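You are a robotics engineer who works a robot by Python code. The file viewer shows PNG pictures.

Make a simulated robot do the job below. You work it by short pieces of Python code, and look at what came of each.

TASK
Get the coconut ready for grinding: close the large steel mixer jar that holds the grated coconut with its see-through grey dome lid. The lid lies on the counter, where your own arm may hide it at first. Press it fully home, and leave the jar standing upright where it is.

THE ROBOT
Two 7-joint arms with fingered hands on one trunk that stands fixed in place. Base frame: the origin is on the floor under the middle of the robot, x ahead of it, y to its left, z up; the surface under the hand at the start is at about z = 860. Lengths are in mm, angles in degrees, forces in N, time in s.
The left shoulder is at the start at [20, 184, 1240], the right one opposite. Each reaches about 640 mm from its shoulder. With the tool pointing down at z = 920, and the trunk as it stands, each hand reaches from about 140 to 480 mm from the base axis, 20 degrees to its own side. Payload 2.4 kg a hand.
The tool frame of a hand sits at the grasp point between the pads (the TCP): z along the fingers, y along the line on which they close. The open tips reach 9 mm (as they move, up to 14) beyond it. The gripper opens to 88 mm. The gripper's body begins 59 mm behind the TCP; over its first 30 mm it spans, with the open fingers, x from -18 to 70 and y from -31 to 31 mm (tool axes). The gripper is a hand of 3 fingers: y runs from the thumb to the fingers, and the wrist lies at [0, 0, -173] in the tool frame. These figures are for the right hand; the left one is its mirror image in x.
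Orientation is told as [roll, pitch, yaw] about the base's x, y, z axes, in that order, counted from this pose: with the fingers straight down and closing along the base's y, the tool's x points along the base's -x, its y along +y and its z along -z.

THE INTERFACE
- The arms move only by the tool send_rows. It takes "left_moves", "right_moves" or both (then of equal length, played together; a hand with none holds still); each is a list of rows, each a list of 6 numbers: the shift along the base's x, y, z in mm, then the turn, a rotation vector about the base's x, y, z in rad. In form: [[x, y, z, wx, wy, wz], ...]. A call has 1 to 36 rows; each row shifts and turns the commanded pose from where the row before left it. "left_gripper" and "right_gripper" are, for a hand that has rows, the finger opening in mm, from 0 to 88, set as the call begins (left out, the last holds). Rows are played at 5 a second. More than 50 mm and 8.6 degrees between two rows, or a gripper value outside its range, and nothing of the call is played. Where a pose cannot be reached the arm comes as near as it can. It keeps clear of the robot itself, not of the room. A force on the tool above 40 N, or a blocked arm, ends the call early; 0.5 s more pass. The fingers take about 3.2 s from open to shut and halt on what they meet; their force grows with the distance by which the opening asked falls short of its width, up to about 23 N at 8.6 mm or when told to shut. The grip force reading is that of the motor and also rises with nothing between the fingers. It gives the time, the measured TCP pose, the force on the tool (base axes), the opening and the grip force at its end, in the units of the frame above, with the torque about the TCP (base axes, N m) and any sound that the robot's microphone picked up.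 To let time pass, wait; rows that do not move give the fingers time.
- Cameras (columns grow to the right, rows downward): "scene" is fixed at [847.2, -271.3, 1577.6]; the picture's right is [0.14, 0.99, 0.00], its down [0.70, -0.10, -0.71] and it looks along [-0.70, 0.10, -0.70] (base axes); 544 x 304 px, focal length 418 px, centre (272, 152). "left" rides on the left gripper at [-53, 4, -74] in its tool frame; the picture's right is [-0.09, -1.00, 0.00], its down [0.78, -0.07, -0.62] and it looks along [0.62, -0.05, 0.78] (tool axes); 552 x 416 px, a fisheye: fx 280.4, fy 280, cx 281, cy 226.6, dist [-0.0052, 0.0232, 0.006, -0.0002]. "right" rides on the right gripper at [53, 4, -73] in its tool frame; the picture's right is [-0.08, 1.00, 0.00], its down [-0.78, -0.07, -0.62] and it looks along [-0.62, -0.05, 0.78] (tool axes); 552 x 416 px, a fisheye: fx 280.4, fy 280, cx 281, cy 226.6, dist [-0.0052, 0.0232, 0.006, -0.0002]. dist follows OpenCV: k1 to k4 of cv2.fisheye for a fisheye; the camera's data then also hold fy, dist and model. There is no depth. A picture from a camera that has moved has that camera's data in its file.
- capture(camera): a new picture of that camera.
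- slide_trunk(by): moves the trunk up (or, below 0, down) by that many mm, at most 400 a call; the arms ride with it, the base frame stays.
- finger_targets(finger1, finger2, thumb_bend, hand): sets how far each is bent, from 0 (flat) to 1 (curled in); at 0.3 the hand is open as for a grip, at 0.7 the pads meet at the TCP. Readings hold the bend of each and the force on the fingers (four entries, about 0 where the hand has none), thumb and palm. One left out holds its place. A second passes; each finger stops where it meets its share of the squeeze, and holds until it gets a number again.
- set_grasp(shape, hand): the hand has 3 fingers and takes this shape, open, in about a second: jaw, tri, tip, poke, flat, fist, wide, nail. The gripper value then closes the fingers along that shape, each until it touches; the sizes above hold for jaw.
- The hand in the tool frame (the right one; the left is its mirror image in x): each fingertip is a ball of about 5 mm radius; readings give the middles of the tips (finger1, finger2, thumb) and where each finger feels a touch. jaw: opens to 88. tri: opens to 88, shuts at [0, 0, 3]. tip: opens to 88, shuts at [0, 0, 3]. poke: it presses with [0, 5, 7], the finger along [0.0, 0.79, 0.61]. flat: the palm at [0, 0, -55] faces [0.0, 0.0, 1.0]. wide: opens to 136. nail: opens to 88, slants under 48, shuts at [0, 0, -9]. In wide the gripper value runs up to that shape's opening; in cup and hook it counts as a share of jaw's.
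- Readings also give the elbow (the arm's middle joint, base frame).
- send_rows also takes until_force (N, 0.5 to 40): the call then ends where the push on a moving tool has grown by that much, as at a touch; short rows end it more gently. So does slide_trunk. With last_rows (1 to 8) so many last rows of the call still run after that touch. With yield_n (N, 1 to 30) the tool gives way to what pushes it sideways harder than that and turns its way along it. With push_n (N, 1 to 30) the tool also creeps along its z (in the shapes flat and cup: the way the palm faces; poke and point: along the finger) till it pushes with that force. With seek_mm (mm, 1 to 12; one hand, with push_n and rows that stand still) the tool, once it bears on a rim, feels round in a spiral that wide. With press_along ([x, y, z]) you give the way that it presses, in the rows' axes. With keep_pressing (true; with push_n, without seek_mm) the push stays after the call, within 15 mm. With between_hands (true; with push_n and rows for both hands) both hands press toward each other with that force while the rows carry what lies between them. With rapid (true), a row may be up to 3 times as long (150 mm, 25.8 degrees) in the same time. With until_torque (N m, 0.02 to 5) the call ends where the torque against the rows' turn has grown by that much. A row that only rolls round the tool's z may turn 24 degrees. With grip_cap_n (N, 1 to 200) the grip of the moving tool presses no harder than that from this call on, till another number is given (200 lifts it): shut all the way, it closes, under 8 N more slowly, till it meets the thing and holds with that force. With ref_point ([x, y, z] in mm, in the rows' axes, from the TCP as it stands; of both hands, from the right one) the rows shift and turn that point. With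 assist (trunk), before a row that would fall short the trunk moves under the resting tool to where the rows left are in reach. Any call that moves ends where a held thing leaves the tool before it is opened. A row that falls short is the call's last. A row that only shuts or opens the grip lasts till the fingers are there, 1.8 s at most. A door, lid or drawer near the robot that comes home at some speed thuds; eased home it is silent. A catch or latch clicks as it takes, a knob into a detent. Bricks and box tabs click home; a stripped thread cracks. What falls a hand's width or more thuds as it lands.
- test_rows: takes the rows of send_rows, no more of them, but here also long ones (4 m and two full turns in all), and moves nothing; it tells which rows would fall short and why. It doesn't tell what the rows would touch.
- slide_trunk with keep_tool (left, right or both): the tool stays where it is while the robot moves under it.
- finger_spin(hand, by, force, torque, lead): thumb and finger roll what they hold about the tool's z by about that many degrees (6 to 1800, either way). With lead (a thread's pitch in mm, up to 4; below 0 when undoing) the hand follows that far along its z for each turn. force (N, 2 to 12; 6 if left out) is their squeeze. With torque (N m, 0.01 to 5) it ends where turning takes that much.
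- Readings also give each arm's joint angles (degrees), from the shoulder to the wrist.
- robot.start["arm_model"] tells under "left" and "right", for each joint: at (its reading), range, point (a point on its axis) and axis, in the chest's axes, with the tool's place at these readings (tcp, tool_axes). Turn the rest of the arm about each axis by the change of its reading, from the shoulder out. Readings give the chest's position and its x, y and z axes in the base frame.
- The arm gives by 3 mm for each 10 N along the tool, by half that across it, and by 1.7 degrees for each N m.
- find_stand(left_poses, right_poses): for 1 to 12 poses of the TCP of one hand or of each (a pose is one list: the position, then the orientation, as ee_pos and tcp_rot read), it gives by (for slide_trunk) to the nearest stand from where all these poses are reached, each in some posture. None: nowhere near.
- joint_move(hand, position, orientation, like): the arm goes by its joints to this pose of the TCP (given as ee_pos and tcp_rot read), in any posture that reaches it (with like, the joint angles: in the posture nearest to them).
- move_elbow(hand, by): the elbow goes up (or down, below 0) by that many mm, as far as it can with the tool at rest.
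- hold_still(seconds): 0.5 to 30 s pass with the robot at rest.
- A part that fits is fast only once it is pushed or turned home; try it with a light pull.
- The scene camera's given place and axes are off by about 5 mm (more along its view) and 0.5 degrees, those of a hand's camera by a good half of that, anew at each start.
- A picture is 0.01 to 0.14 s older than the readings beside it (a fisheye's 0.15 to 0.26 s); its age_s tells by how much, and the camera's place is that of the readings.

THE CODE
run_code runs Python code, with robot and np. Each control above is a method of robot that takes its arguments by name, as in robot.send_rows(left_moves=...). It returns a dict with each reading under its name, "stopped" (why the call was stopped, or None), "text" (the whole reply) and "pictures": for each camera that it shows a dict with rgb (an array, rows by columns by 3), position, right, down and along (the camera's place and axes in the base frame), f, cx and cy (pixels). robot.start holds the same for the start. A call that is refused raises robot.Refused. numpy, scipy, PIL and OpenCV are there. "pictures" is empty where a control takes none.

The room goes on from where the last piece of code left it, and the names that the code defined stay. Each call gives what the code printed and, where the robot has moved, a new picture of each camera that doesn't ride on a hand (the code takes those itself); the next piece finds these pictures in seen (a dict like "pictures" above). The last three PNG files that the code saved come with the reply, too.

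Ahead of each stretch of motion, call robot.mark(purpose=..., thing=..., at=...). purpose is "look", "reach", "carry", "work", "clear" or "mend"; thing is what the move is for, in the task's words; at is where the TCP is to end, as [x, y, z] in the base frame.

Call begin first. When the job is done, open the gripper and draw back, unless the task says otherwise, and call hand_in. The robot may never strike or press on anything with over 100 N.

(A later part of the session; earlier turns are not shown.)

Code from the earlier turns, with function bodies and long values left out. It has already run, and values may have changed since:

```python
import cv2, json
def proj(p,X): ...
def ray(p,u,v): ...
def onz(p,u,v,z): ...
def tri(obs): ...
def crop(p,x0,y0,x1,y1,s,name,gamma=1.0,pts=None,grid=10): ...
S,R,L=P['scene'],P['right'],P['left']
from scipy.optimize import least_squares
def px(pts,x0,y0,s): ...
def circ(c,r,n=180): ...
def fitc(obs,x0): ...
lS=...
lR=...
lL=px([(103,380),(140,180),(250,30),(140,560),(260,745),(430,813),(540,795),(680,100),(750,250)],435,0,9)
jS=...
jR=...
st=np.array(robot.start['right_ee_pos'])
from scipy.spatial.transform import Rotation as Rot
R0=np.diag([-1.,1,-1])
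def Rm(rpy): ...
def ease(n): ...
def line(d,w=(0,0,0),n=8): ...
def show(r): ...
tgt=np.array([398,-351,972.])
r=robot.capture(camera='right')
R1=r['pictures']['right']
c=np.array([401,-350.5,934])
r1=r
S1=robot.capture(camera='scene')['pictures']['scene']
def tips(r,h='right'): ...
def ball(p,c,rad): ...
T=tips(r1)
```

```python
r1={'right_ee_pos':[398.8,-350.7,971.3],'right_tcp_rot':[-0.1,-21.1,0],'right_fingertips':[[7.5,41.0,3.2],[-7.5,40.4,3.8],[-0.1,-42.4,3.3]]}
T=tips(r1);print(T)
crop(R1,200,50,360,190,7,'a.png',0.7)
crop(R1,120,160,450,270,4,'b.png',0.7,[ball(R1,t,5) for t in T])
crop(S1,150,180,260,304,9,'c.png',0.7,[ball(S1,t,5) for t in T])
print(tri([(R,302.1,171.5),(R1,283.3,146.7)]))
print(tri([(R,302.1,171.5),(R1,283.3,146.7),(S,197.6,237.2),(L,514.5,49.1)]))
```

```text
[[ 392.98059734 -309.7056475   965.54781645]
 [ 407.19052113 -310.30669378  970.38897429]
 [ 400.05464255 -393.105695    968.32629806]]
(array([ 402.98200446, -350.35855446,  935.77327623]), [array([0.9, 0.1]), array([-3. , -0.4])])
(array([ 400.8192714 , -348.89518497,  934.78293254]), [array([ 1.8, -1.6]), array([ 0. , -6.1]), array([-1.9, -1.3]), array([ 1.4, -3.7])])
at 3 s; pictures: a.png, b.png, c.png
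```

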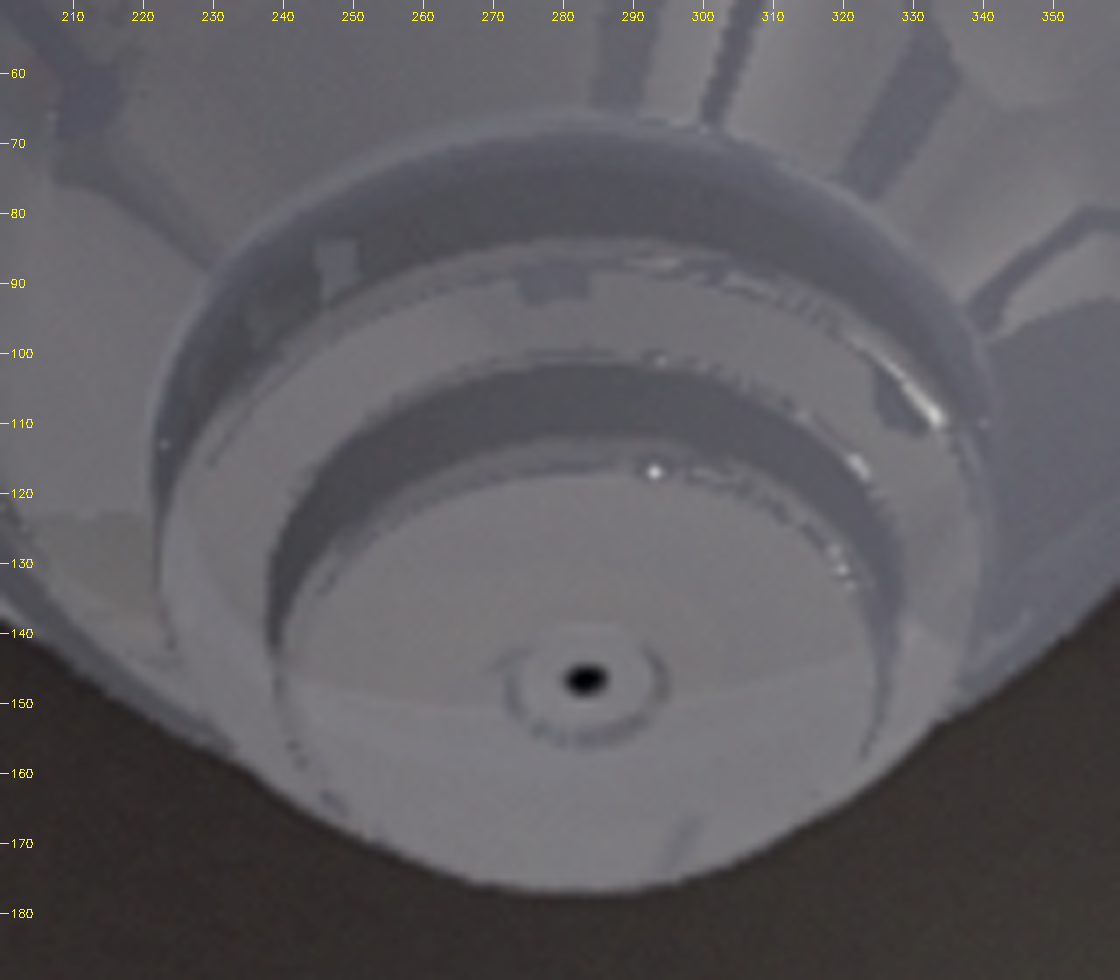

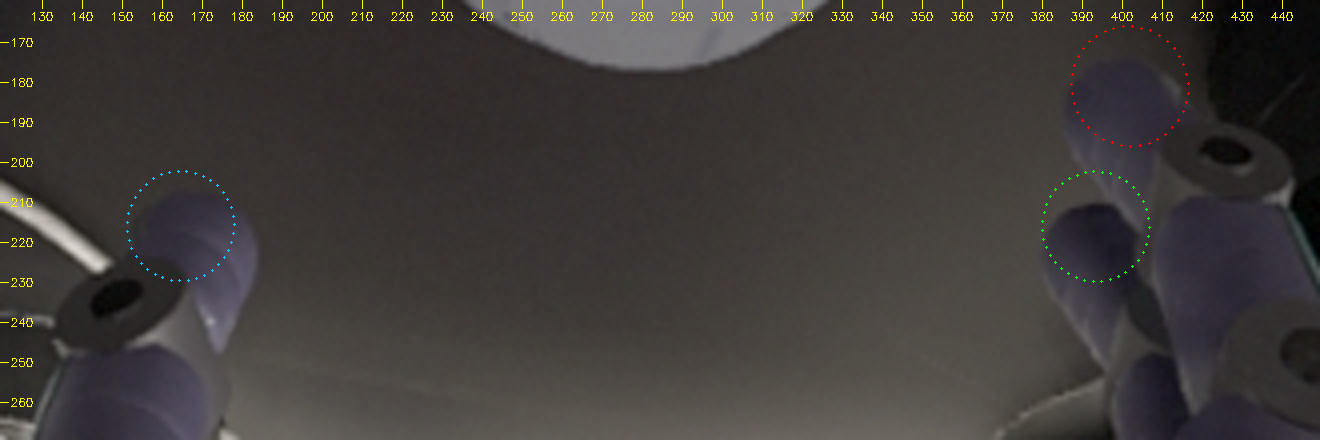

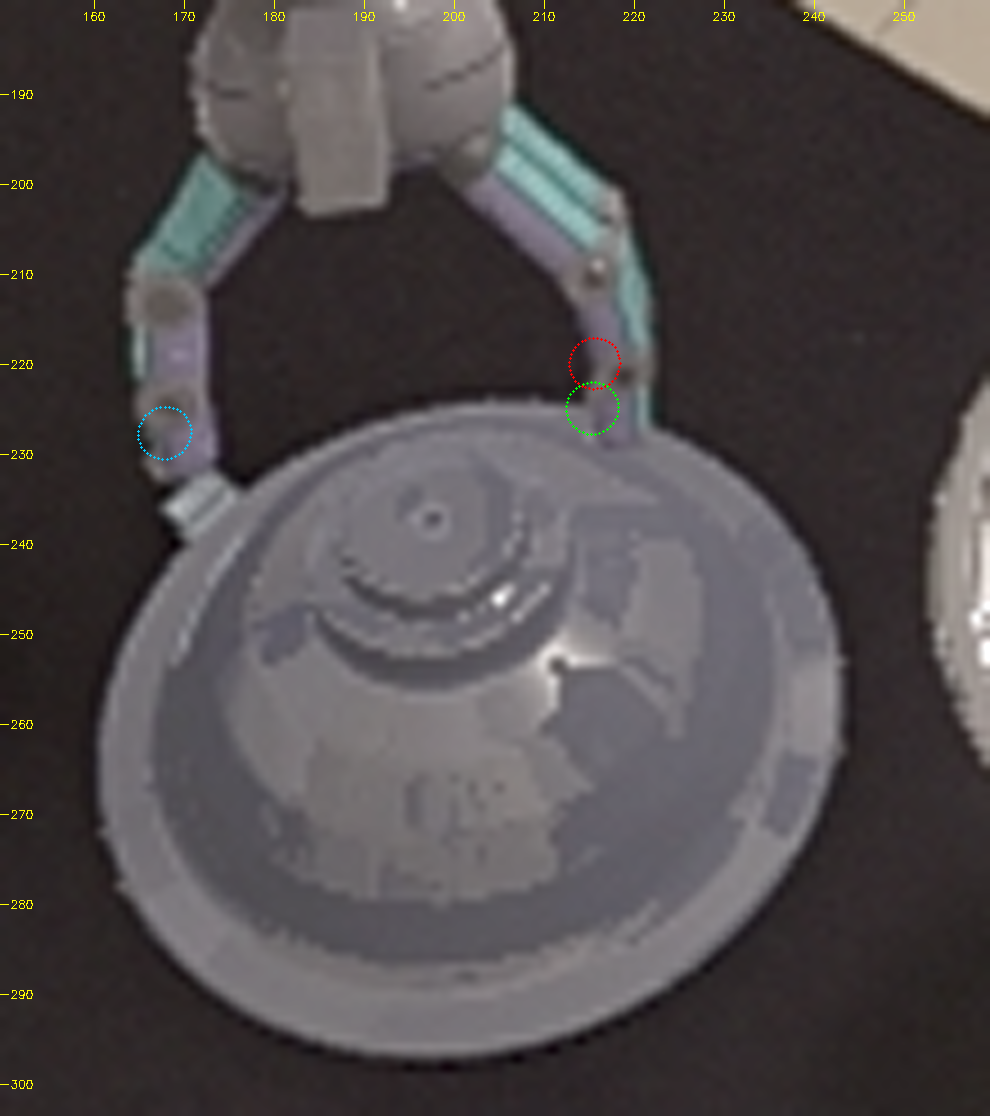

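```python
def adj(p,x):
    q=dict(p); A=np.stack([p['right'],p['down'],p['along']],1)
    q['position']=p['position']+A@x[:3]
    B=A@Rot.from_rotvec(np.radians(x[3:6])).as_matrix()
    q['right'],q['down'],q['along']=B[:,0],B[:,1],B[:,2]; return q
def cres(p,pts,c,rad):
    Q=np.array([onz(p,u,v,c[2]) for u,v in pts]); return np.hypot(Q[:,0]-c[0],Q[:,1]-c[1])-rad
def F(x):
    cs,cr,cl=x[:6],x[6:12],x[12:18]; K=x[18:21]; Tb=x[21:24]; zl,rl=x[24:26]; J=x[26:29]; rj=x[29]
    s,r0,r1_,l=adj(S,cs),adj(R,cr),adj(R1,cr),adj(L,cl)
    o=[cs/[4,4,6,.4,.4,.4],cr/[2,2,3,.25,.25,.25],cl/[2,2,3,.25,.25,.25]]
    for p,uv,sg in [(s,(197.6,237.2),.4),(r0,(302.1,171.5),.7),(l,(514.5,49.1),.7),(r1_,(283.3,146.7),1.5)]: o.append((proj(p,K)[0]-uv)/sg)
    for p,uv in [(s,(172,235.5)),(r0,(258.7,121)),(l,(501.5,87))]: o.append((proj(p,Tb)[0]-uv)/1.)
    o.append(((proj(r1_,T)-[[400,188],[393.5,223],[167.5,221]])/3).ravel())
    o.append(((proj(s,T[1:])-[[217.5,226.5],[169.5,229.5]])/.8).ravel())
    for p,pts in [(s,lS),(r0,lR),(l,lL)]: o.append(cres(p,pts,[K[0],K[1],zl],rl)/1.5)
    for p,pts in [(s,jS),(r0,jR)]: o.append(cres(p,pts,J,rj)/1.5)
    return np.concatenate(o)
x0=np.r_[np.zeros(18),401,-349,934,341,-408,864,865,78,509,-178,1042,77.5]
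sol=least_squares(F,x0); X=sol.x; sd=np.sqrt(np.diag(np.linalg.inv(sol.jac.T@sol.jac)))
np.set_printoptions(precision=2,suppress=True,linewidth=150)
print(X[:18].reshape(3,6)); print(X[18:],sd[18:],2*sol.cost)
K=X[18:21]; R1a=adj(R1,X[6:12])
crop(R1,200,50,360,190,7,'a.png',0.7,[proj(R1a,circ(K-[0,0,1],17.5)),proj(R1a,circ(K-[0,0,7],19)),proj(R1a,circ(K-[0,0,8],25)),proj(R1a,circ(K-[0,0,17],27))])
```

```text
[[-3.14 -1.29  3.69  0.08 -0.09  0.09]
 [-0.78 -1.75 -1.43  0.17  0.4  -0.06]
 [-0.7  -0.65 -3.27  0.24  0.12 -0.08]]
[ 400.04 -349.39  935.4   341.19 -408.17  866.79  865.11   78.99  504.98 -178.95 1043.71   77.25] [0.91 0.7  1.11 1.44 1.47 2.71 1.55 0.4  1.31 1.1  1.26 0.47] 32.066424120121546
at 3 s; pictures: a.png
```

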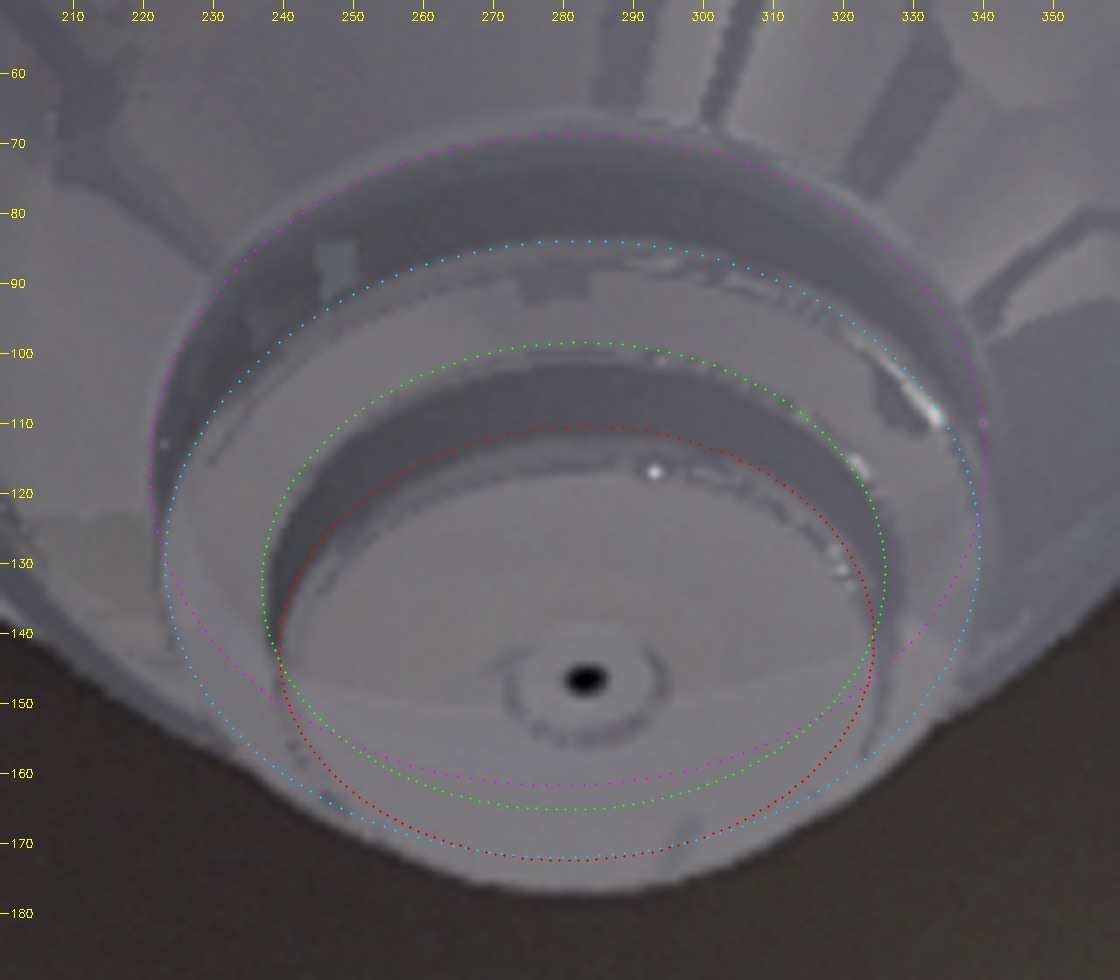

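```python
cur=tgt.copy()
t2=np.array([398.8,-349.2,925.5])
robot.mark(purpose='reach',thing='grey dome lid',at=[399,-349,926])
d=t2-cur
fr=np.array([.14,.18,.18,.16,.12,.08,.06,.04,.04])
r=robot.send_rows(right_moves=[[float(a) for a in d*k]+[0,0,0] for k in fr],right_gripper=62,until_force=2.5)
show(r); r2=r
R2=robot.capture(camera='right')['pictures']['right']; R2a=adj(R2,X[6:12])
crop(R2,130,100,430,330,4,'b.png',0.7,[proj(R2a,circ(K-[0,0,1],17.5)),proj(R2a,circ(K-[0,0,8],25)),proj(R2a,circ(K-[0,0,17],27)),np.vstack([ball(R2a,t,5) for t in tips(r)]),proj(R2a,K)],grid=20)
print(tips(r))
```

```text
stopped None
t: 5.4
right_ee_pos: [399.9, -350.3, 925.0]
right_tcp_rot: [-0.1, -21.1, 0.0]
right_force: [-0.2, 0.1, 0.2]
right_wrist_torque: [-0.03, -0.01, 0.0]
right_grip_width: 60.9
right_grasp_force: 0.2
right_shape: jaw
right_bend: [0.42, 0.42, 0.43]
right_finger forces: [0.0, 0.0, 0.1, 0.0, 0.0, 0.1]
right_fingertips: [[8.3, 35.7, 4.3], [-8.2, 35.9, 4.1], [-0.4, -36.6, 2.3]]
right_joint angles: [106.5, 36.2, 5.0, 78.9, -17.7, -7.6, -108.9]
right_elbow: [211.6, -322.4, 1272.5]
right joints allow a turn about the tool's z of: [350.0, -100.0]
[[ 393.73 -314.61  917.94]
 [ 409.05 -314.41  924.07]
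 [ 401.08 -386.9   923.06]]
at 5 s; pictures: scene, b.png
```

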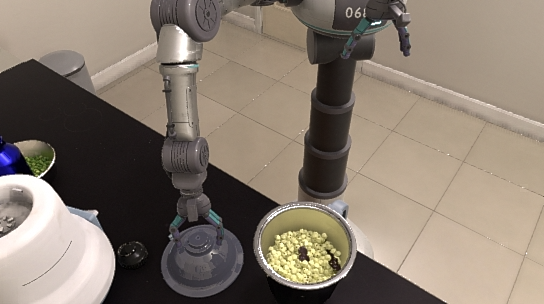

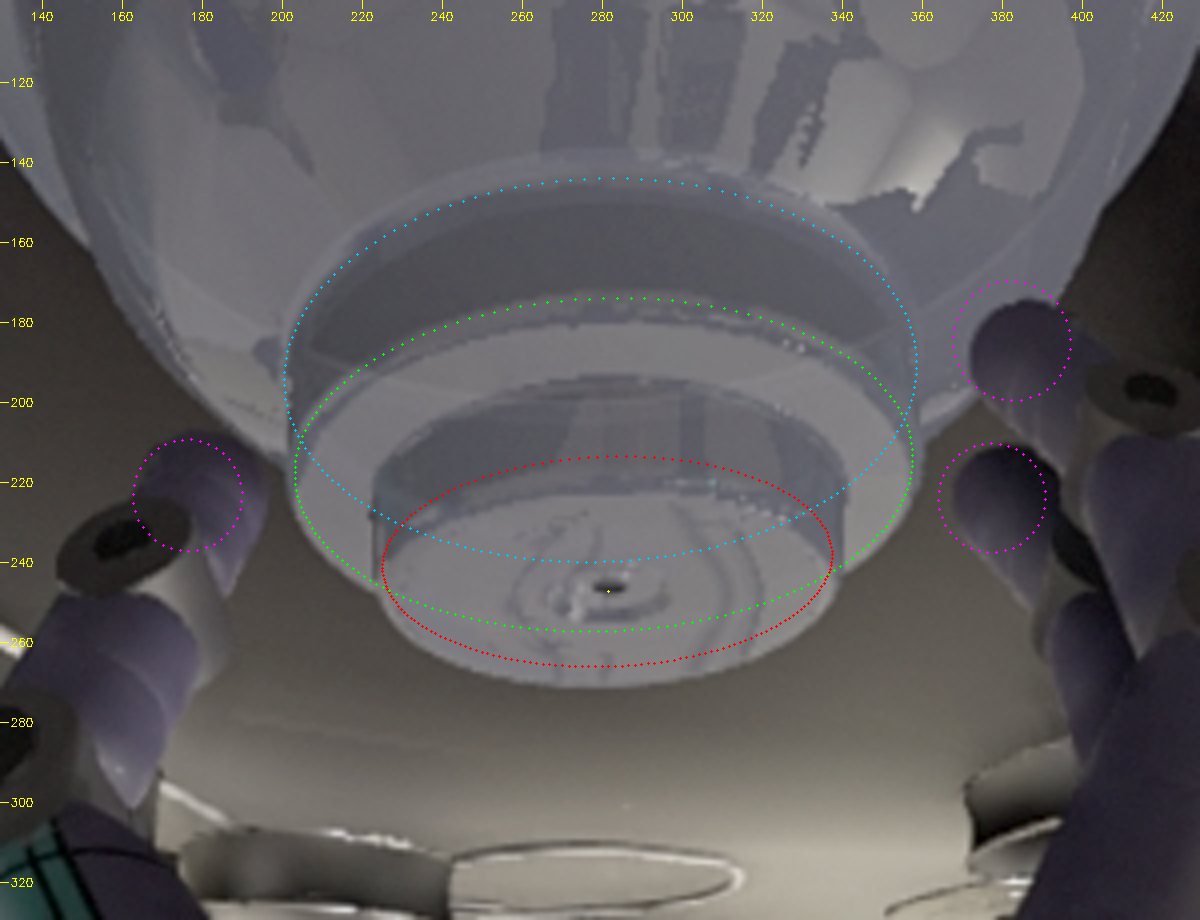

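```python
robot.mark(purpose='reach',thing='grey dome lid',at=[399,-349,926])
r=robot.send_rows(right_moves=[[-0.5,0.5,0.3,0,0,0]]+[[0]*6]*4,right_gripper=36)
show(r); r3=r
R3=robot.capture(camera='right')['pictures']['right']; R3a=adj(R3,X[6:12])
crop(R3,130,100,430,330,4,'b.png',0.7,[proj(R3a,circ(K-[0,0,1],17.5)),proj(R3a,circ(K-[0,0,8],25)),proj(R3a,circ(K-[0,0,17],27)),np.vstack([ball(R3a,t,5) for t in tips(r)]),proj(R3a,K)],grid=20)
crop(R3,0,0,552,416,2,'a.png',0.7,grid=50)
print(tips(r))
```

```text
stopped None
t: 7.2
right_ee_pos: [398.6, -348.3, 925.5]
right_tcp_rot: [0.1, -20.9, -0.3]
right_force: [1.2, -0.7, 2.2]
right_mean force: [0.53, 0.22, 1.57]
right_wrist_torque: [0.13, 0.03, -0.07]
right_grip_width: 45.8
right_grasp_force: 22.8
right_shape: jaw
right_bend: [0.48, 0.49, 0.5]
right_finger forces: [12.5, 11.6, 0.1, 0.1, 23.1, 0.1]
right_fingertips: [[7.5, 29.4, 4.1], [-8.8, 29.2, 4.0], [-0.5, -27.7, 2.9]]
right_touch: [[8.2, 28.7, 5.3], [-6.1, 27.2, 3.7], [-0.4, -26.2, 2.7]]
right_joint angles: [106.9, 36.2, 4.8, 79.3, -17.6, -7.7, -108.8]
right_elbow: [215.1, -323.0, 1271.9]
right joints allow a turn about the tool's z of: [350.0, -100.0]
[[ 393.19 -318.86  919.04]
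 [ 408.38 -319.14  924.95]
 [ 399.97 -376.    922.92]]
at 7 s; pictures: scene, b.png, a.png
```

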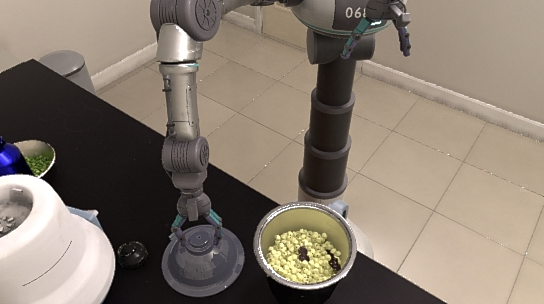

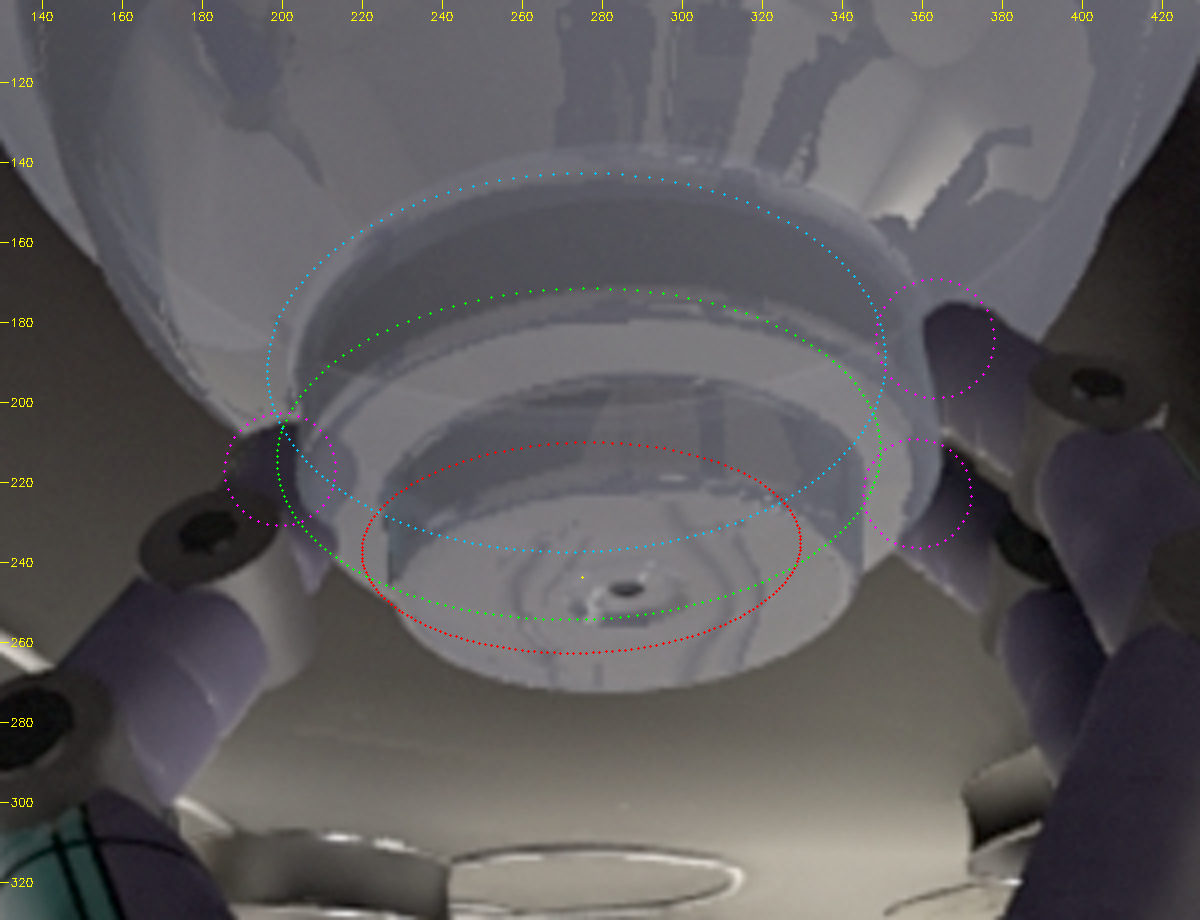

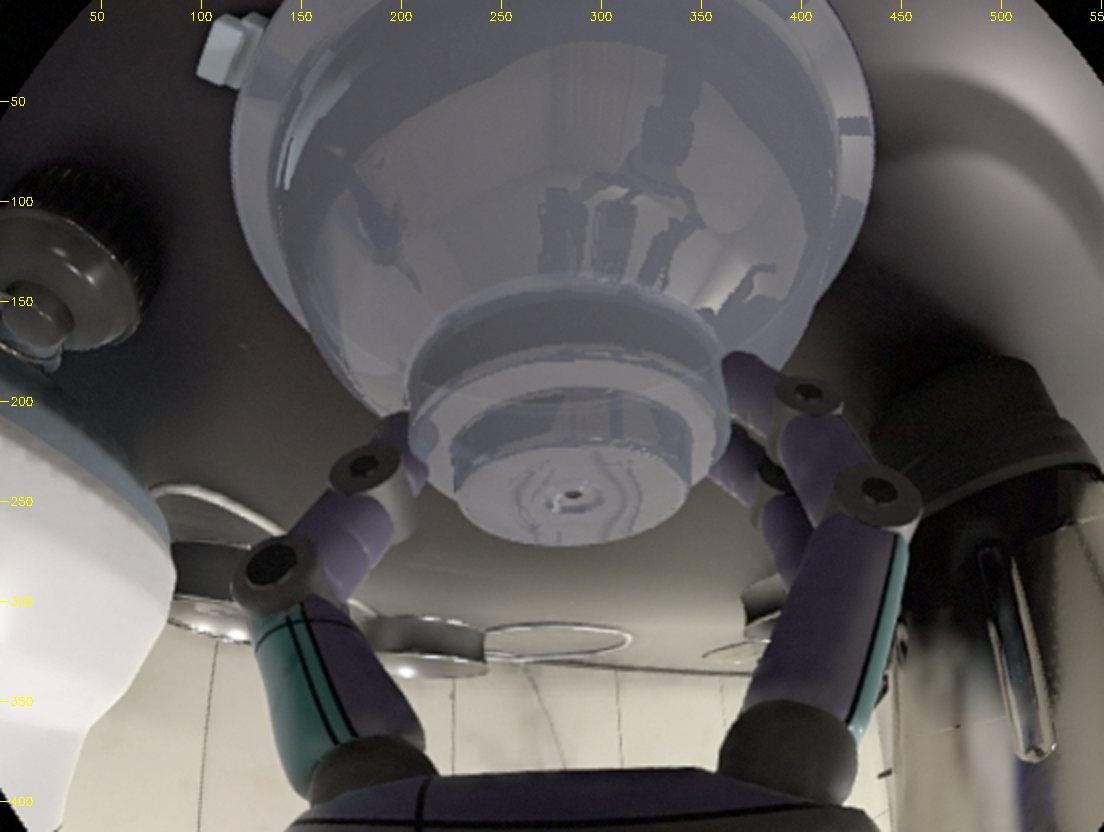

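```python
cur=t2+[-0.5,0.5,0.3]
robot.mark(purpose='carry',thing='grey dome lid',at=[504,-181,1105])
s=ease(13)
t3=np.array([407,-335,1138.])
pts=np.array([[cur[0]+(t3[0]-cur[0])*k**5,cur[1]+(t3[1]-cur[1])*k**5,cur[2]+(t3[2]-cur[2])*k] for k in s])
r=robot.send_rows(right_moves=[[float(a) for a in d]+[0,0,0] for d in np.diff(pts,axis=0)])
show(r); r4=r; cur=t3.copy()
S4=robot.capture(camera='scene')['pictures']['scene']
L4=robot.capture(camera='left')['pictures']['left']
R4=robot.capture(camera='right')['pictures']['right']; R4a=adj(R4,X[6:12])
J=X[26:29]
crop(R4,0,0,552,416,2,'a.png',0.7,[proj(R4a,circ(J,77.3))],grid=50)
crop(L4,0,0,552,416,2,'b.png',0.7,grid=50)
crop(S4,100,50,400,304,4,'c.png',0.7,grid=20)
```

```text
stopped None
t: 10.1
right_ee_pos: [408.7, -333.2, 1138.5]
right_tcp_rot: [-0.1, -21.1, 0.0]
right_force: [-0.6, 0.5, 0.1]
right_wrist_torque: [0.0, -0.01, -0.01]
right_grip_width: 45.3
right_grasp_force: 22.9
right_shape: jaw
right_bend: [0.48, 0.49, 0.5]
right_finger forces: [11.3, 11.1, 0.0, 0.1, 23.0, 0.1]
right_fingertips: [[8.1, 29.3, 3.6], [-8.8, 29.2, 4.0], [-0.5, -27.7, 2.9]]
right_touch: [[7.9, 28.5, 5.8], [-6.6, 27.4, 3.3], [-0.3, -25.6, 3.8]]
right_joint angles: [147.8, 25.5, -9.2, 89.6, -13.4, -34.0, -104.9]
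right_elbow: [157.0, -289.7, 1407.2]
right joints allow a turn about the tool's z of: [330.0, -100.0]
at 10 s; pictures: scene, a.png, b.png, c.png
```

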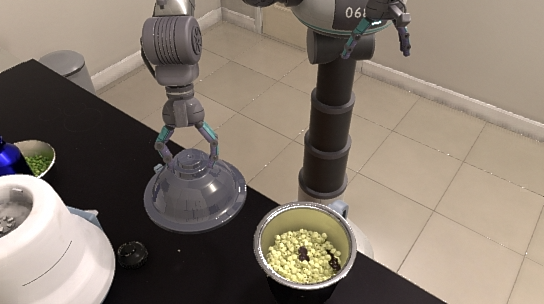

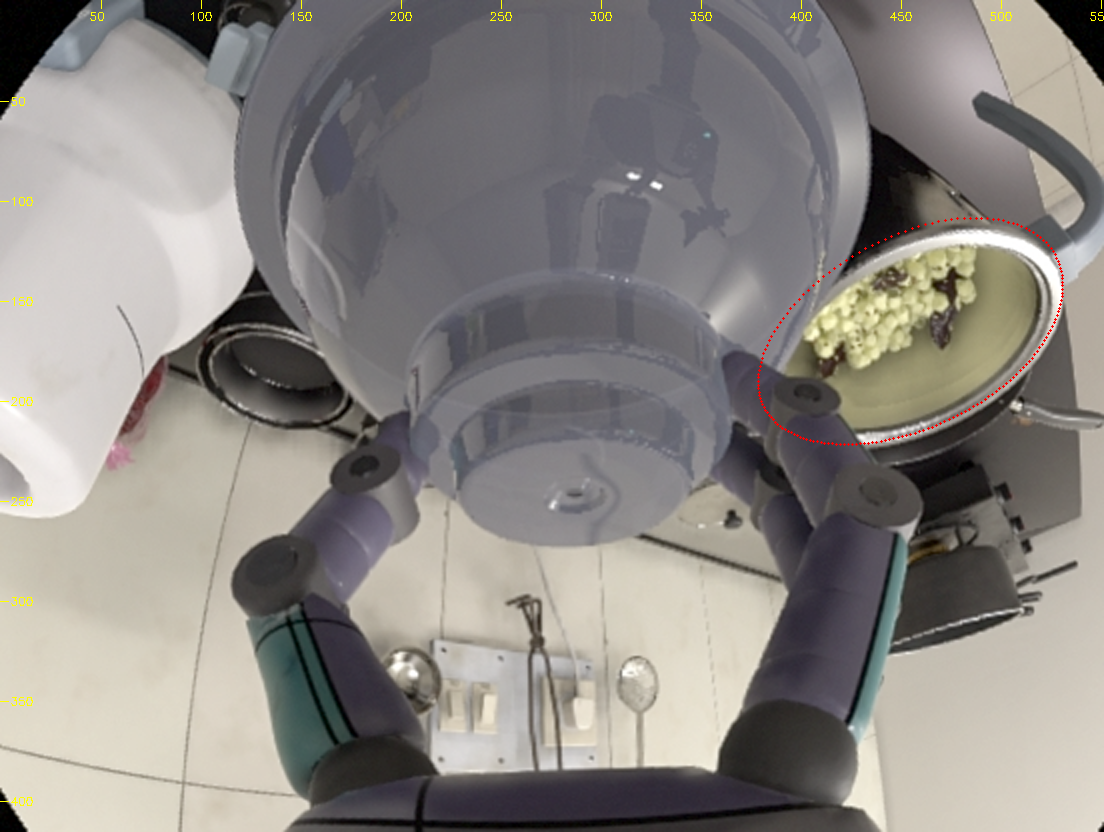

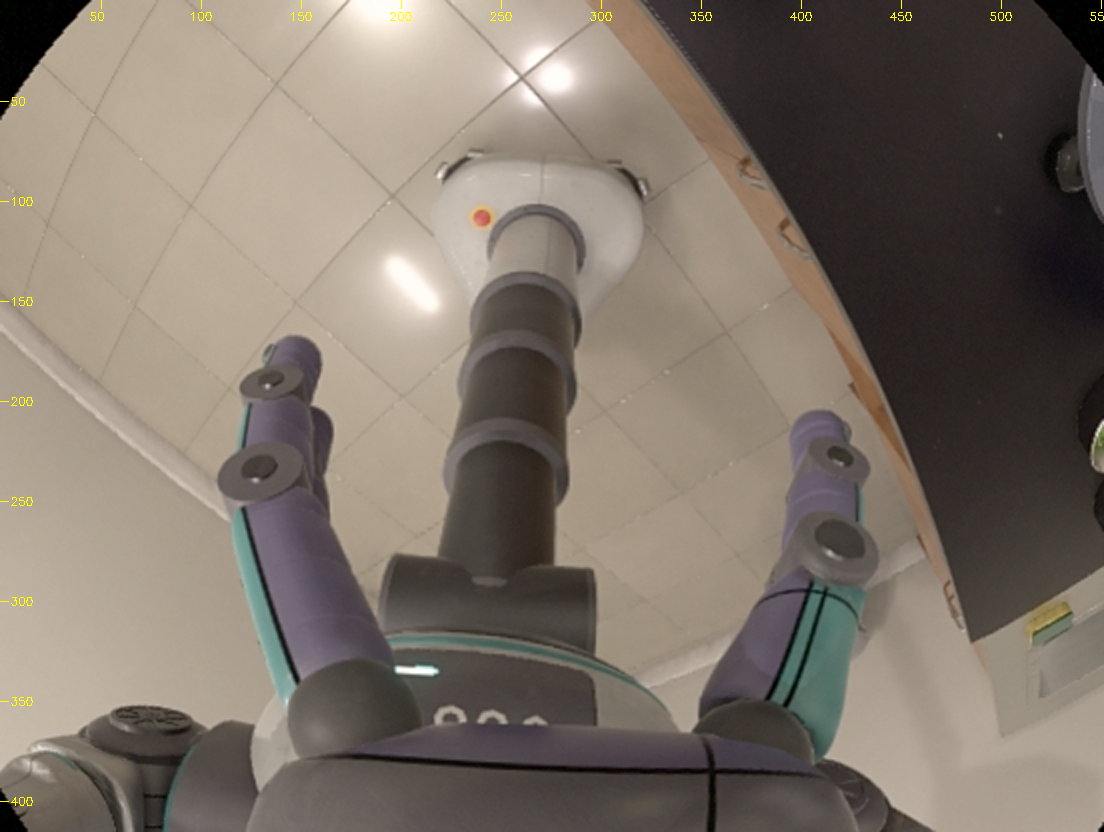

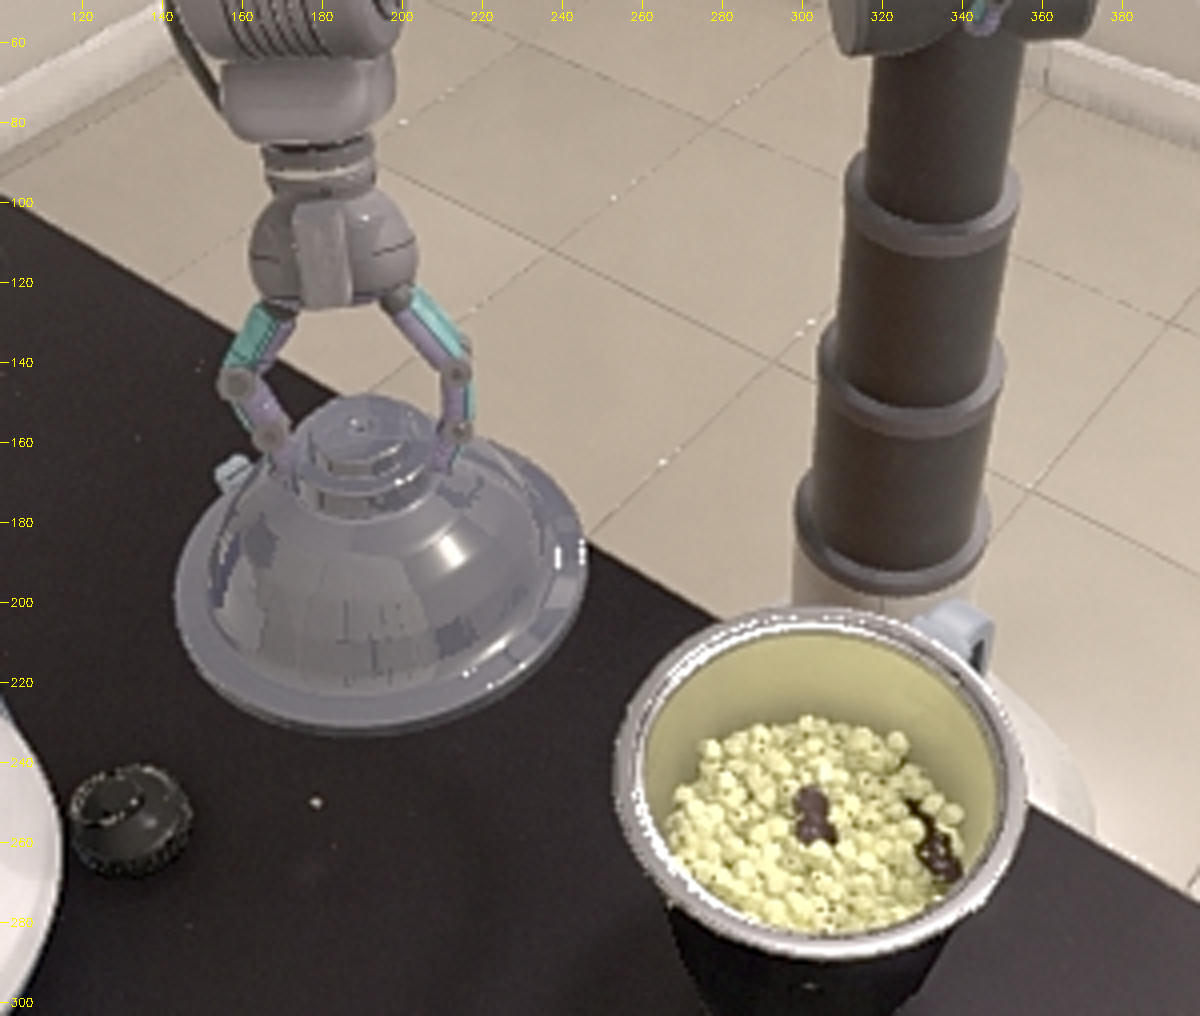

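```python
Sa=adj(S,X[:6])
crop(R4,380,90,552,235,7,'a.png',0.8,[proj(R4a,circ(J,77.3))])
crop(S4,135,135,255,240,10,'b.png',0.7)
a=np.hstack([R3['rgb'][0:290,90:450],R4['rgb'][0:290,90:450]])
bl=np.dstack([cv2.cvtColor(R3['rgb'],cv2.COLOR_RGB2GRAY),cv2.cvtColor(R4['rgb'],cv2.COLOR_RGB2GRAY),cv2.cvtColor(R4['rgb'],cv2.COLOR_RGB2GRAY)])
crop({'rgb':bl},90,0,450,290,3,'c.png',0.8,grid=20)
```

```text
at 10 s; pictures: a.png, b.png, c.png
```

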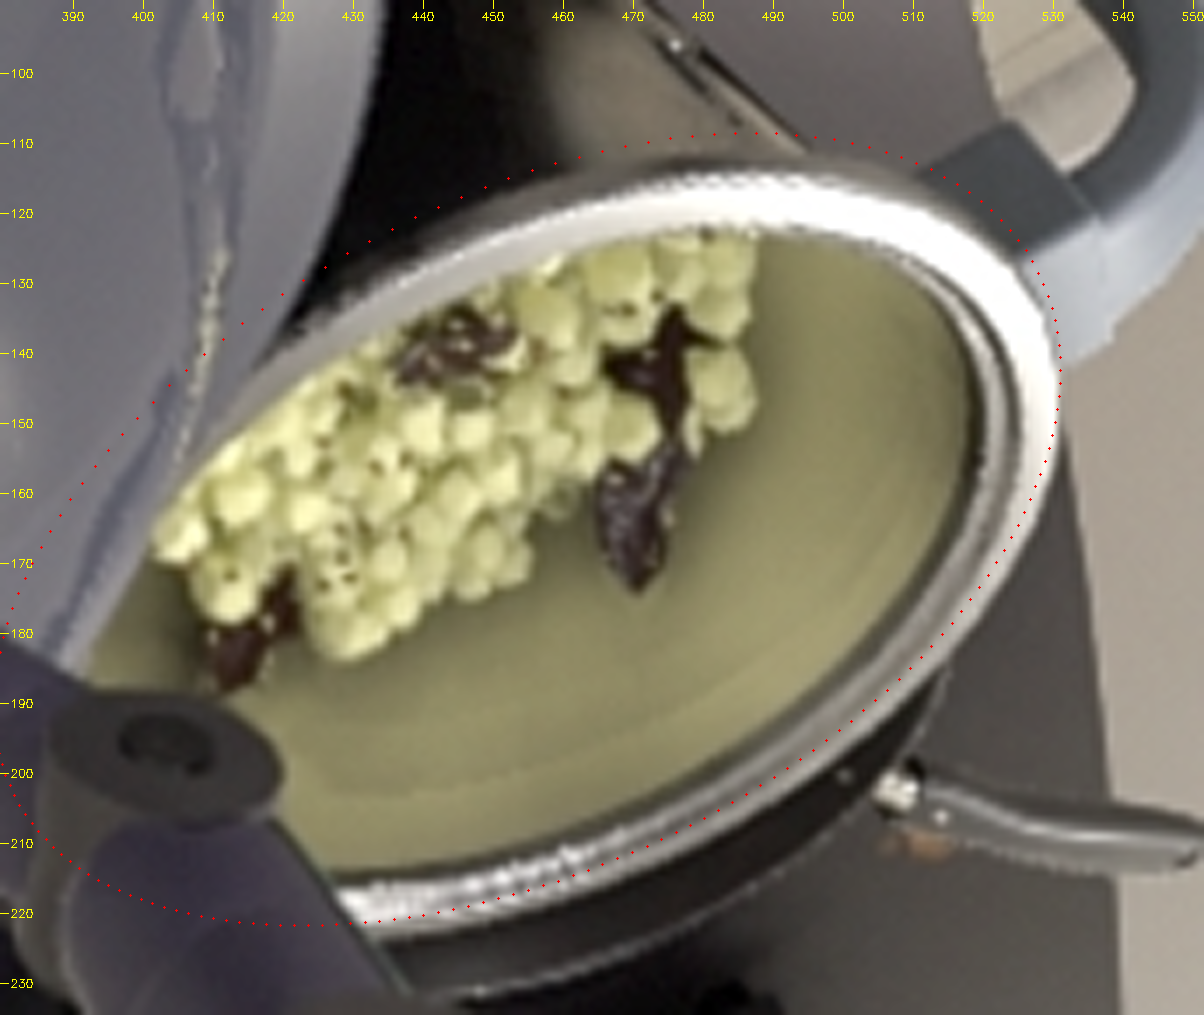

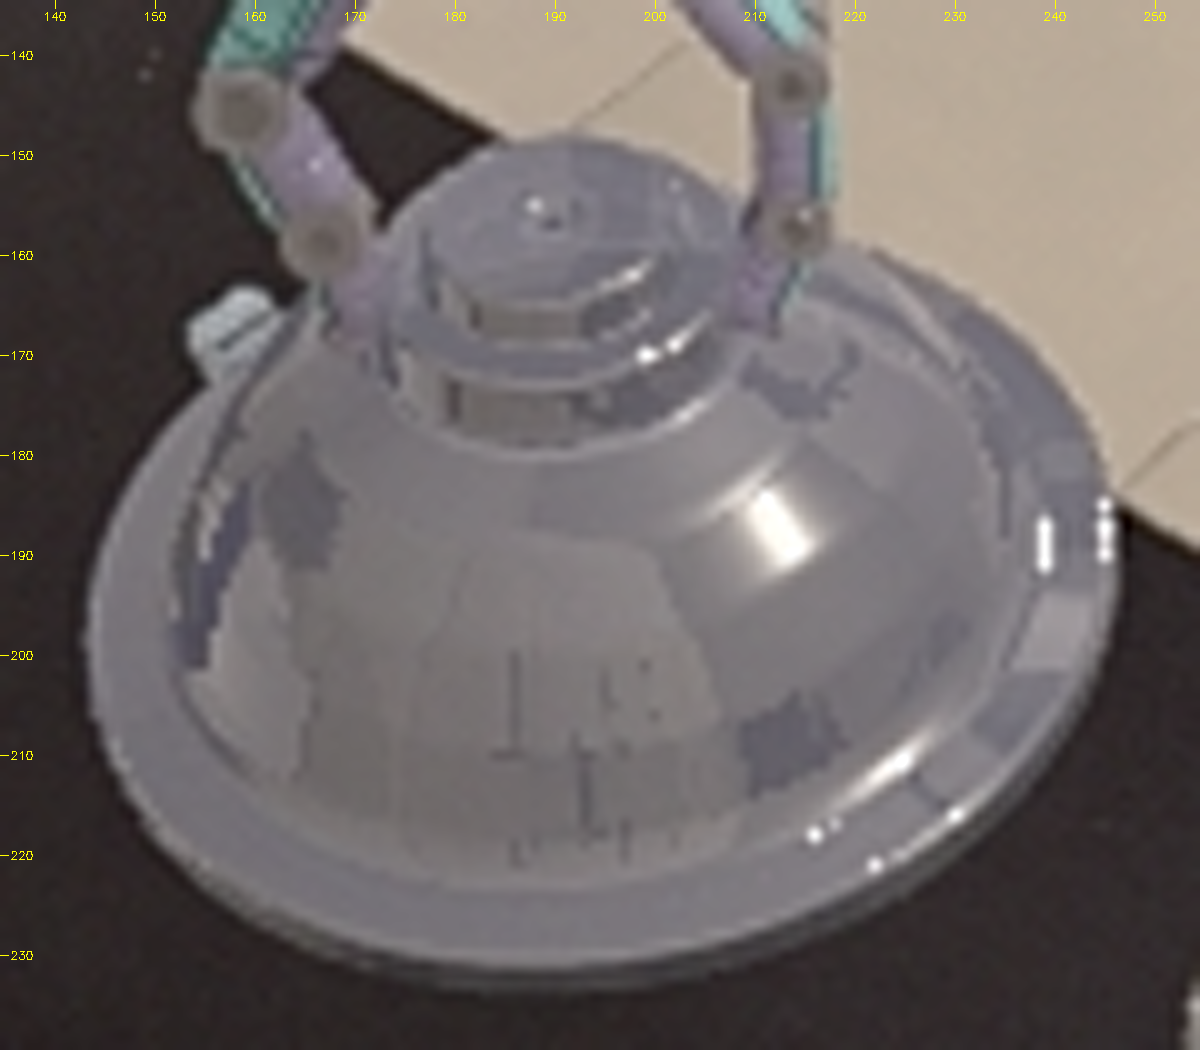

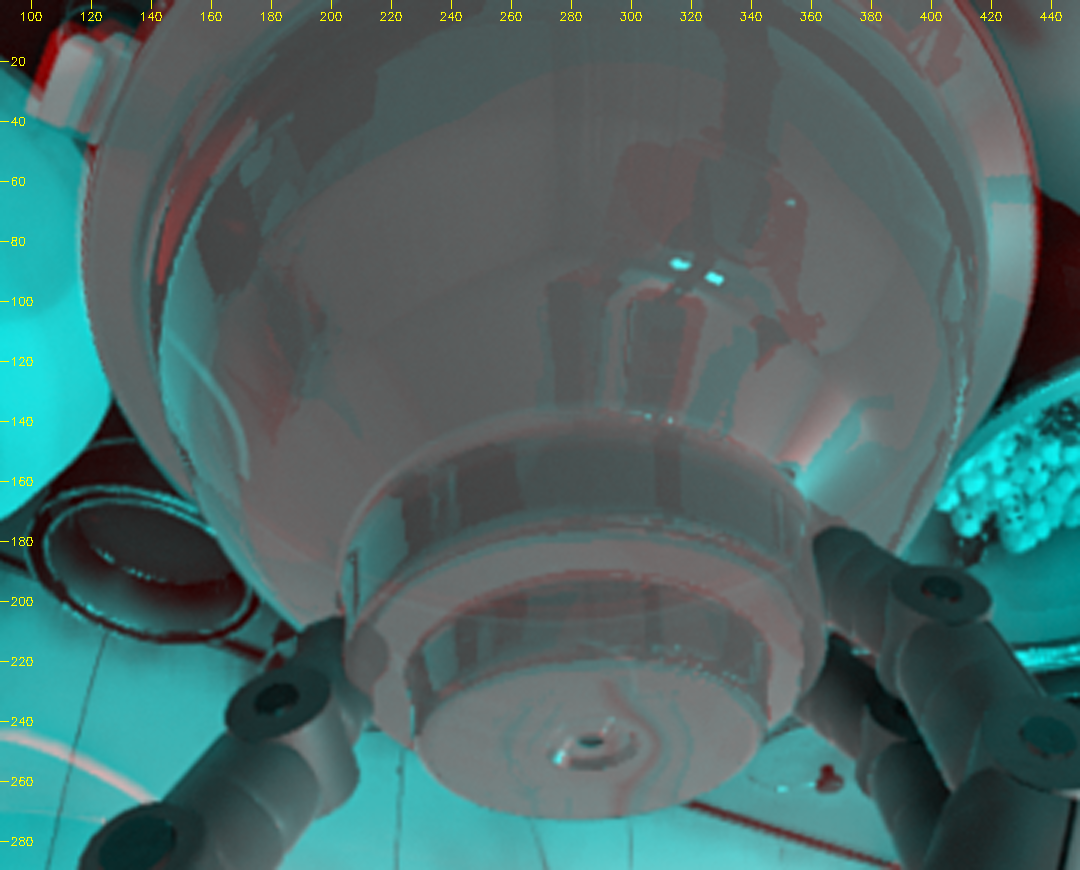

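```python
from scipy.ndimage import map_coordinates, gaussian_filter
def refine(p,pts,cen,w=2.0):
    g=gaussian_filter((p['rgb'].astype(float)/255)**1.0,(0.5,0.5,0)); out=[]
    for q in pts:
        n=(q-cen)/np.linalg.norm(q-cen); t=np.linspace(-w,w,41)
        def sm(o): return np.stack([map_coordinates(g[...,k],[q[1]+(t+o)*n[1],q[0]+(t+o)*n[0]],order=3,mode='nearest') for k in range(3)],1)
        d=np.linalg.norm(sm(.5)-sm(-.5),axis=1); out.append(q+t[np.argmax(d)]*n)
    return np.array(out)
jR4=px([(385,937),(500,920),(620,880),(740,818),(850,742),(940,660),(1010,560),(1050,470),(1061,390),(1045,305),(985,220),(900,173),(800,155),(680,158),(560,182),(440,228)],380,90,7)
lS4=px([(190,405),(120,505),(88,620),(100,730),(170,840),(290,920),(420,958),(540,968),(680,950),(820,905),(950,832),(1060,730),(1110,630),(1118,540),(1095,440),(1030,350),(930,277)],135,135,10)
lS4=refine(S4,lS4,np.array([195,193.]),1.0)
lR4=refine(R4,np.array([[118.5,60],[117,80],[118,100],[122,120],[130,140],[141,157],[412,6],[422,22],[429,40],[433,60],[434.5,80],[433,100],[428,120]]),np.array([276,75.]),2.5)
lR3=refine(R3,np.array([[116,60],[115,80],[117,100],[122,120],[130,140],[141,157],[415,6],[425,22],[431,40],[435,60],[436.5,80],[434,100],[428,120],[417,140]]),np.array([276,75.]),2.5)
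def tor(p,pts,c,nrm,rad,m):
    a=np.cross([0,1,0],nrm);a/=np.linalg.norm(a);b=np.cross(nrm,a); o=[]
    D=np.array([ray(p,u,v) for u,v in pts])
    Q=p['position']+D*(((c-p['position'])@nrm)/(D@nrm))[:,None]-c
    rr=np.linalg.norm(Q,axis=1); e=Q/rr[:,None]; t=np.cross(nrm,e); N=np.cross(t,D); N/=np.linalg.norm(N,axis=1)[:,None]
    return (rr-rad)*np.abs((N*e).sum(1))-m
Z=np.array([0,0,1.])
def nv(t): return Rot.from_rotvec(np.radians([t[0],t[1],0])).apply(Z)
def F2(x):
    cs,cr,cl=x[:6],x[6:12],x[12:18]; K=x[18:21]; Tb=x[21:24]; h,rl=x[24:26]; J=x[26:29]; rj=x[29]
    K3=np.r_[x[30:32],K[2]]; K4=x[32:35]; n4=nv(x[35:37]); e=x[37:].reshape(5,6)
    s,l=adj(S,cs),adj(L,cl); c0,c1,c2,c3,c4=[adj(p,cr+e[i]) for i,p in enumerate([R,R1,R2,R3,R4])]
    o=[cs/[4,4,6,.4,.4,.4],cr/[2,2,3,.25,.25,.25],cl/[2,2,3,.25,.25,.25],(e/[.6,.6,.6,.1,.1,.1]).ravel()]
    for p,uv,sg in [(s,(197.6,237.2),.4),(c0,(302.1,171.5),.4),(l,(514.5,49.1),.4),(c1,(283.3,146.7),.6),(c2,(281.6,246.3),.6)]: o.append((proj(p,K)[0]-uv)/sg)
    o.append((proj(c3,K3)[0]-[286,246.8])/.6);o.append((proj(c4,K4)[0]-[287,246.8])/.6);o.append((proj(s,K4)[0]-[189.8,156.2])/.5)
    for p,uv in [(s,(172,235.5)),(c0,(258.7,121)),(l,(501.5,87))]: o.append((proj(p,Tb)[0]-uv)/1.)
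    o.append(((proj(adj(R1,cr),T)-[[400,188],[393.5,223],[167.5,221]])/4).ravel())
    o.append(((proj(s,T[1:])-[[217.5,226.5],[169.5,229.5]])/1.).ravel())
    o.append((K3[:2]-[400.4,-347.0])/1.0)
    for p,pts in [(s,lS),(c0,lR),(l,lL)]: o.append(tor(p,pts,K-h*Z,Z,rl,1)/.8)
    o.append(tor(c3,lR3,K3-h*Z,Z,rl,1)/.4);o.append(tor(c4,lR4,K4-h*n4,n4,rl,1)/.4);o.append(tor(s,lS4,K4-h*n4,n4,rl,1)/.7)
    for p,pts in [(s,jS),(c0,jR),(c4,jR4)]: o.append(tor(p,pts,J,Z,rj,MM)/.6)
    return np.concatenate(o)
for MM in [2,4,3]:
    x0=np.r_[X[:24],70,78,X[26:29],74,400,-347,410,-332,1148,0,0,np.zeros(30)]
    sol=least_squares(F2,x0); Y=sol.x; sd=np.sqrt(np.diag(np.linalg.inv(sol.jac.T@sol.jac)))
    print(MM,2*sol.cost,len(sol.fun)); print(Y[:18].reshape(3,6)); print(Y[18:37]);print(sd[18:37])
    print('lid centre',Y[32:35]-Y[24]*nv(Y[35:37]))
```

```text
2 119.349398171341 205
[[-2.79  1.14  4.32  0.3  -0.16 -0.02]
 [-1.03 -1.37 -2.46  0.35  0.29  0.16]
 [-1.32  0.28 -3.59  0.27  0.09 -0.04]]
[ 399.4  -349.36  936.09  340.5  -407.91  867.1    70.9    77.87  505.16 -179.24 1044.57   74.79  400.52 -346.67  407.57 -334.23 1147.82   -0.9
   -2.7 ]
[0.86 0.67 0.89 1.4  1.42 2.46 0.39 0.26 0.99 0.86 0.98 0.29 0.76 0.69 0.9  0.72 0.89 0.16 0.39]
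lid centre [ 410.91 -335.34 1077.01]
4 126.96526635800006 205
[[-2.58  1.47  3.86  0.31 -0.17 -0.05]
 [-1.14 -1.75 -2.69  0.16  0.32  0.24]
 [-1.49  0.17 -3.79  0.29  0.1  -0.05]]
[ 399.8  -349.29  935.94  340.88 -407.81  867.05   70.75   77.94  505.7  -179.13 1044.71   72.54  400.62 -346.7   407.87 -334.38 1147.64   -0.8
   -2.7 ]
[0.86 0.67 0.89 1.4  1.42 2.46 0.39 0.26 1.   0.86 0.98 0.29 0.76 0.69 0.9  0.72 0.89 0.16 0.39]
lid centre [ 411.2  -335.37 1076.98]
3 120.5445612340624 205
[[-2.69  1.3   4.09  0.31 -0.16 -0.04]
 [-1.09 -1.56 -2.57  0.26  0.3   0.2 ]
 [-1.4   0.23 -3.69  0.28  0.1  -0.04]]
[ 399.6  -349.32  936.01  340.69 -407.86  867.07   70.83   77.9   505.43 -179.19 1044.64   73.66  400.57 -346.68  407.72 -334.31 1147.73   -0.85
   -2.7 ]
[0.86 0.67 0.89 1.4  1.42 2.46 0.39 0.26 0.99 0.86 0.98 0.29 0.76 0.69 0.9  0.72 0.89 0.16 0.39]
lid centre [ 411.05 -335.36 1076.99]
at 10 s; pictures: none, as the robot has not moved
```

```python
robot.mark(purpose='carry',thing='grey dome lid',at=[504,-179.5,1112])
t4=np.array([504.0,-179.6,1125.])
s=ease(11); w=np.radians([0.7,2.5,0])
pts=np.array([[cur[0]+(t4[0]-cur[0])*k,cur[1]+(t4[1]-cur[1])*k,cur[2]+(t4[2]-cur[2])*k**4+6*np.sin(np.pi*k),*(w*k)] for k in s])
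rows=np.diff(pts,axis=0).tolist()
tt=robot.test_rows(right_moves=rows+[[0,0,-25,0,0,0]]);print(tt['text'])
if 'every row is in reach' in tt['text']:
    r=robot.send_rows(right_moves=rows); show(r); r5=r; cur=t4.copy()
    S5=robot.capture(camera='scene')['pictures']['scene']
    R5=robot.capture(camera='right')['pictures']['right']; R5a=adj(R5,Y[6:12]); Sa=adj(S,Y[:6]); J=Y[26:29]
    LC=cur+[1.35,.35,-61.2]
    crop(R5,0,0,552,416,2,'a.png',0.7,[proj(R5a,circ(J,76.7)),proj(R5a,circ(LC,78.9))],grid=50)
    crop(S5,240,150,370,304,7,'b.png',0.7,[proj(Sa,circ(J,76.7)),proj(Sa,circ(LC,78.9)),proj(Sa,LC+70.8*Z)])
```

```text
every row is in reach
right fingertips at the last pose, as now bent (base frame): [[498.0, -151.0, 1094.0], [513.0, -151.0, 1099.0], [505.0, -208.0, 1096.0]]
stopped None
t: 12.6
right_ee_pos: [504.9, -180.3, 1124.3]
right_tcp_rot: [0.6, -18.3, 0.0]
right_force: [0.0, 0.0, -0.9]
right_wrist_torque: [0.0, -0.02, -0.02]
right_grip_width: 45.4
right_grasp_force: 22.7
right_shape: jaw
right_bend: [0.48, 0.49, 0.5]
right_finger forces: [11.4, 11.1, 0.0, 0.1, 22.9, 0.1]
right_fingertips: [[8.1, 29.3, 3.6], [-8.8, 29.2, 4.0], [-0.5, -27.7, 2.9]]
right_touch: [[8.2, 28.3, 5.0], [-6.0, 27.4, 3.2], [-0.1, -24.1, 2.8]]
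right_joint angles: [122.6, 1.9, 4.5, 54.6, -5.5, -49.7, -87.2]
right_elbow: [235.6, -189.5, 1345.1]
right joints allow a turn about the tool's z of: [290.0, -100.0]
at 13 s; pictures: scene, a.png, b.png
```

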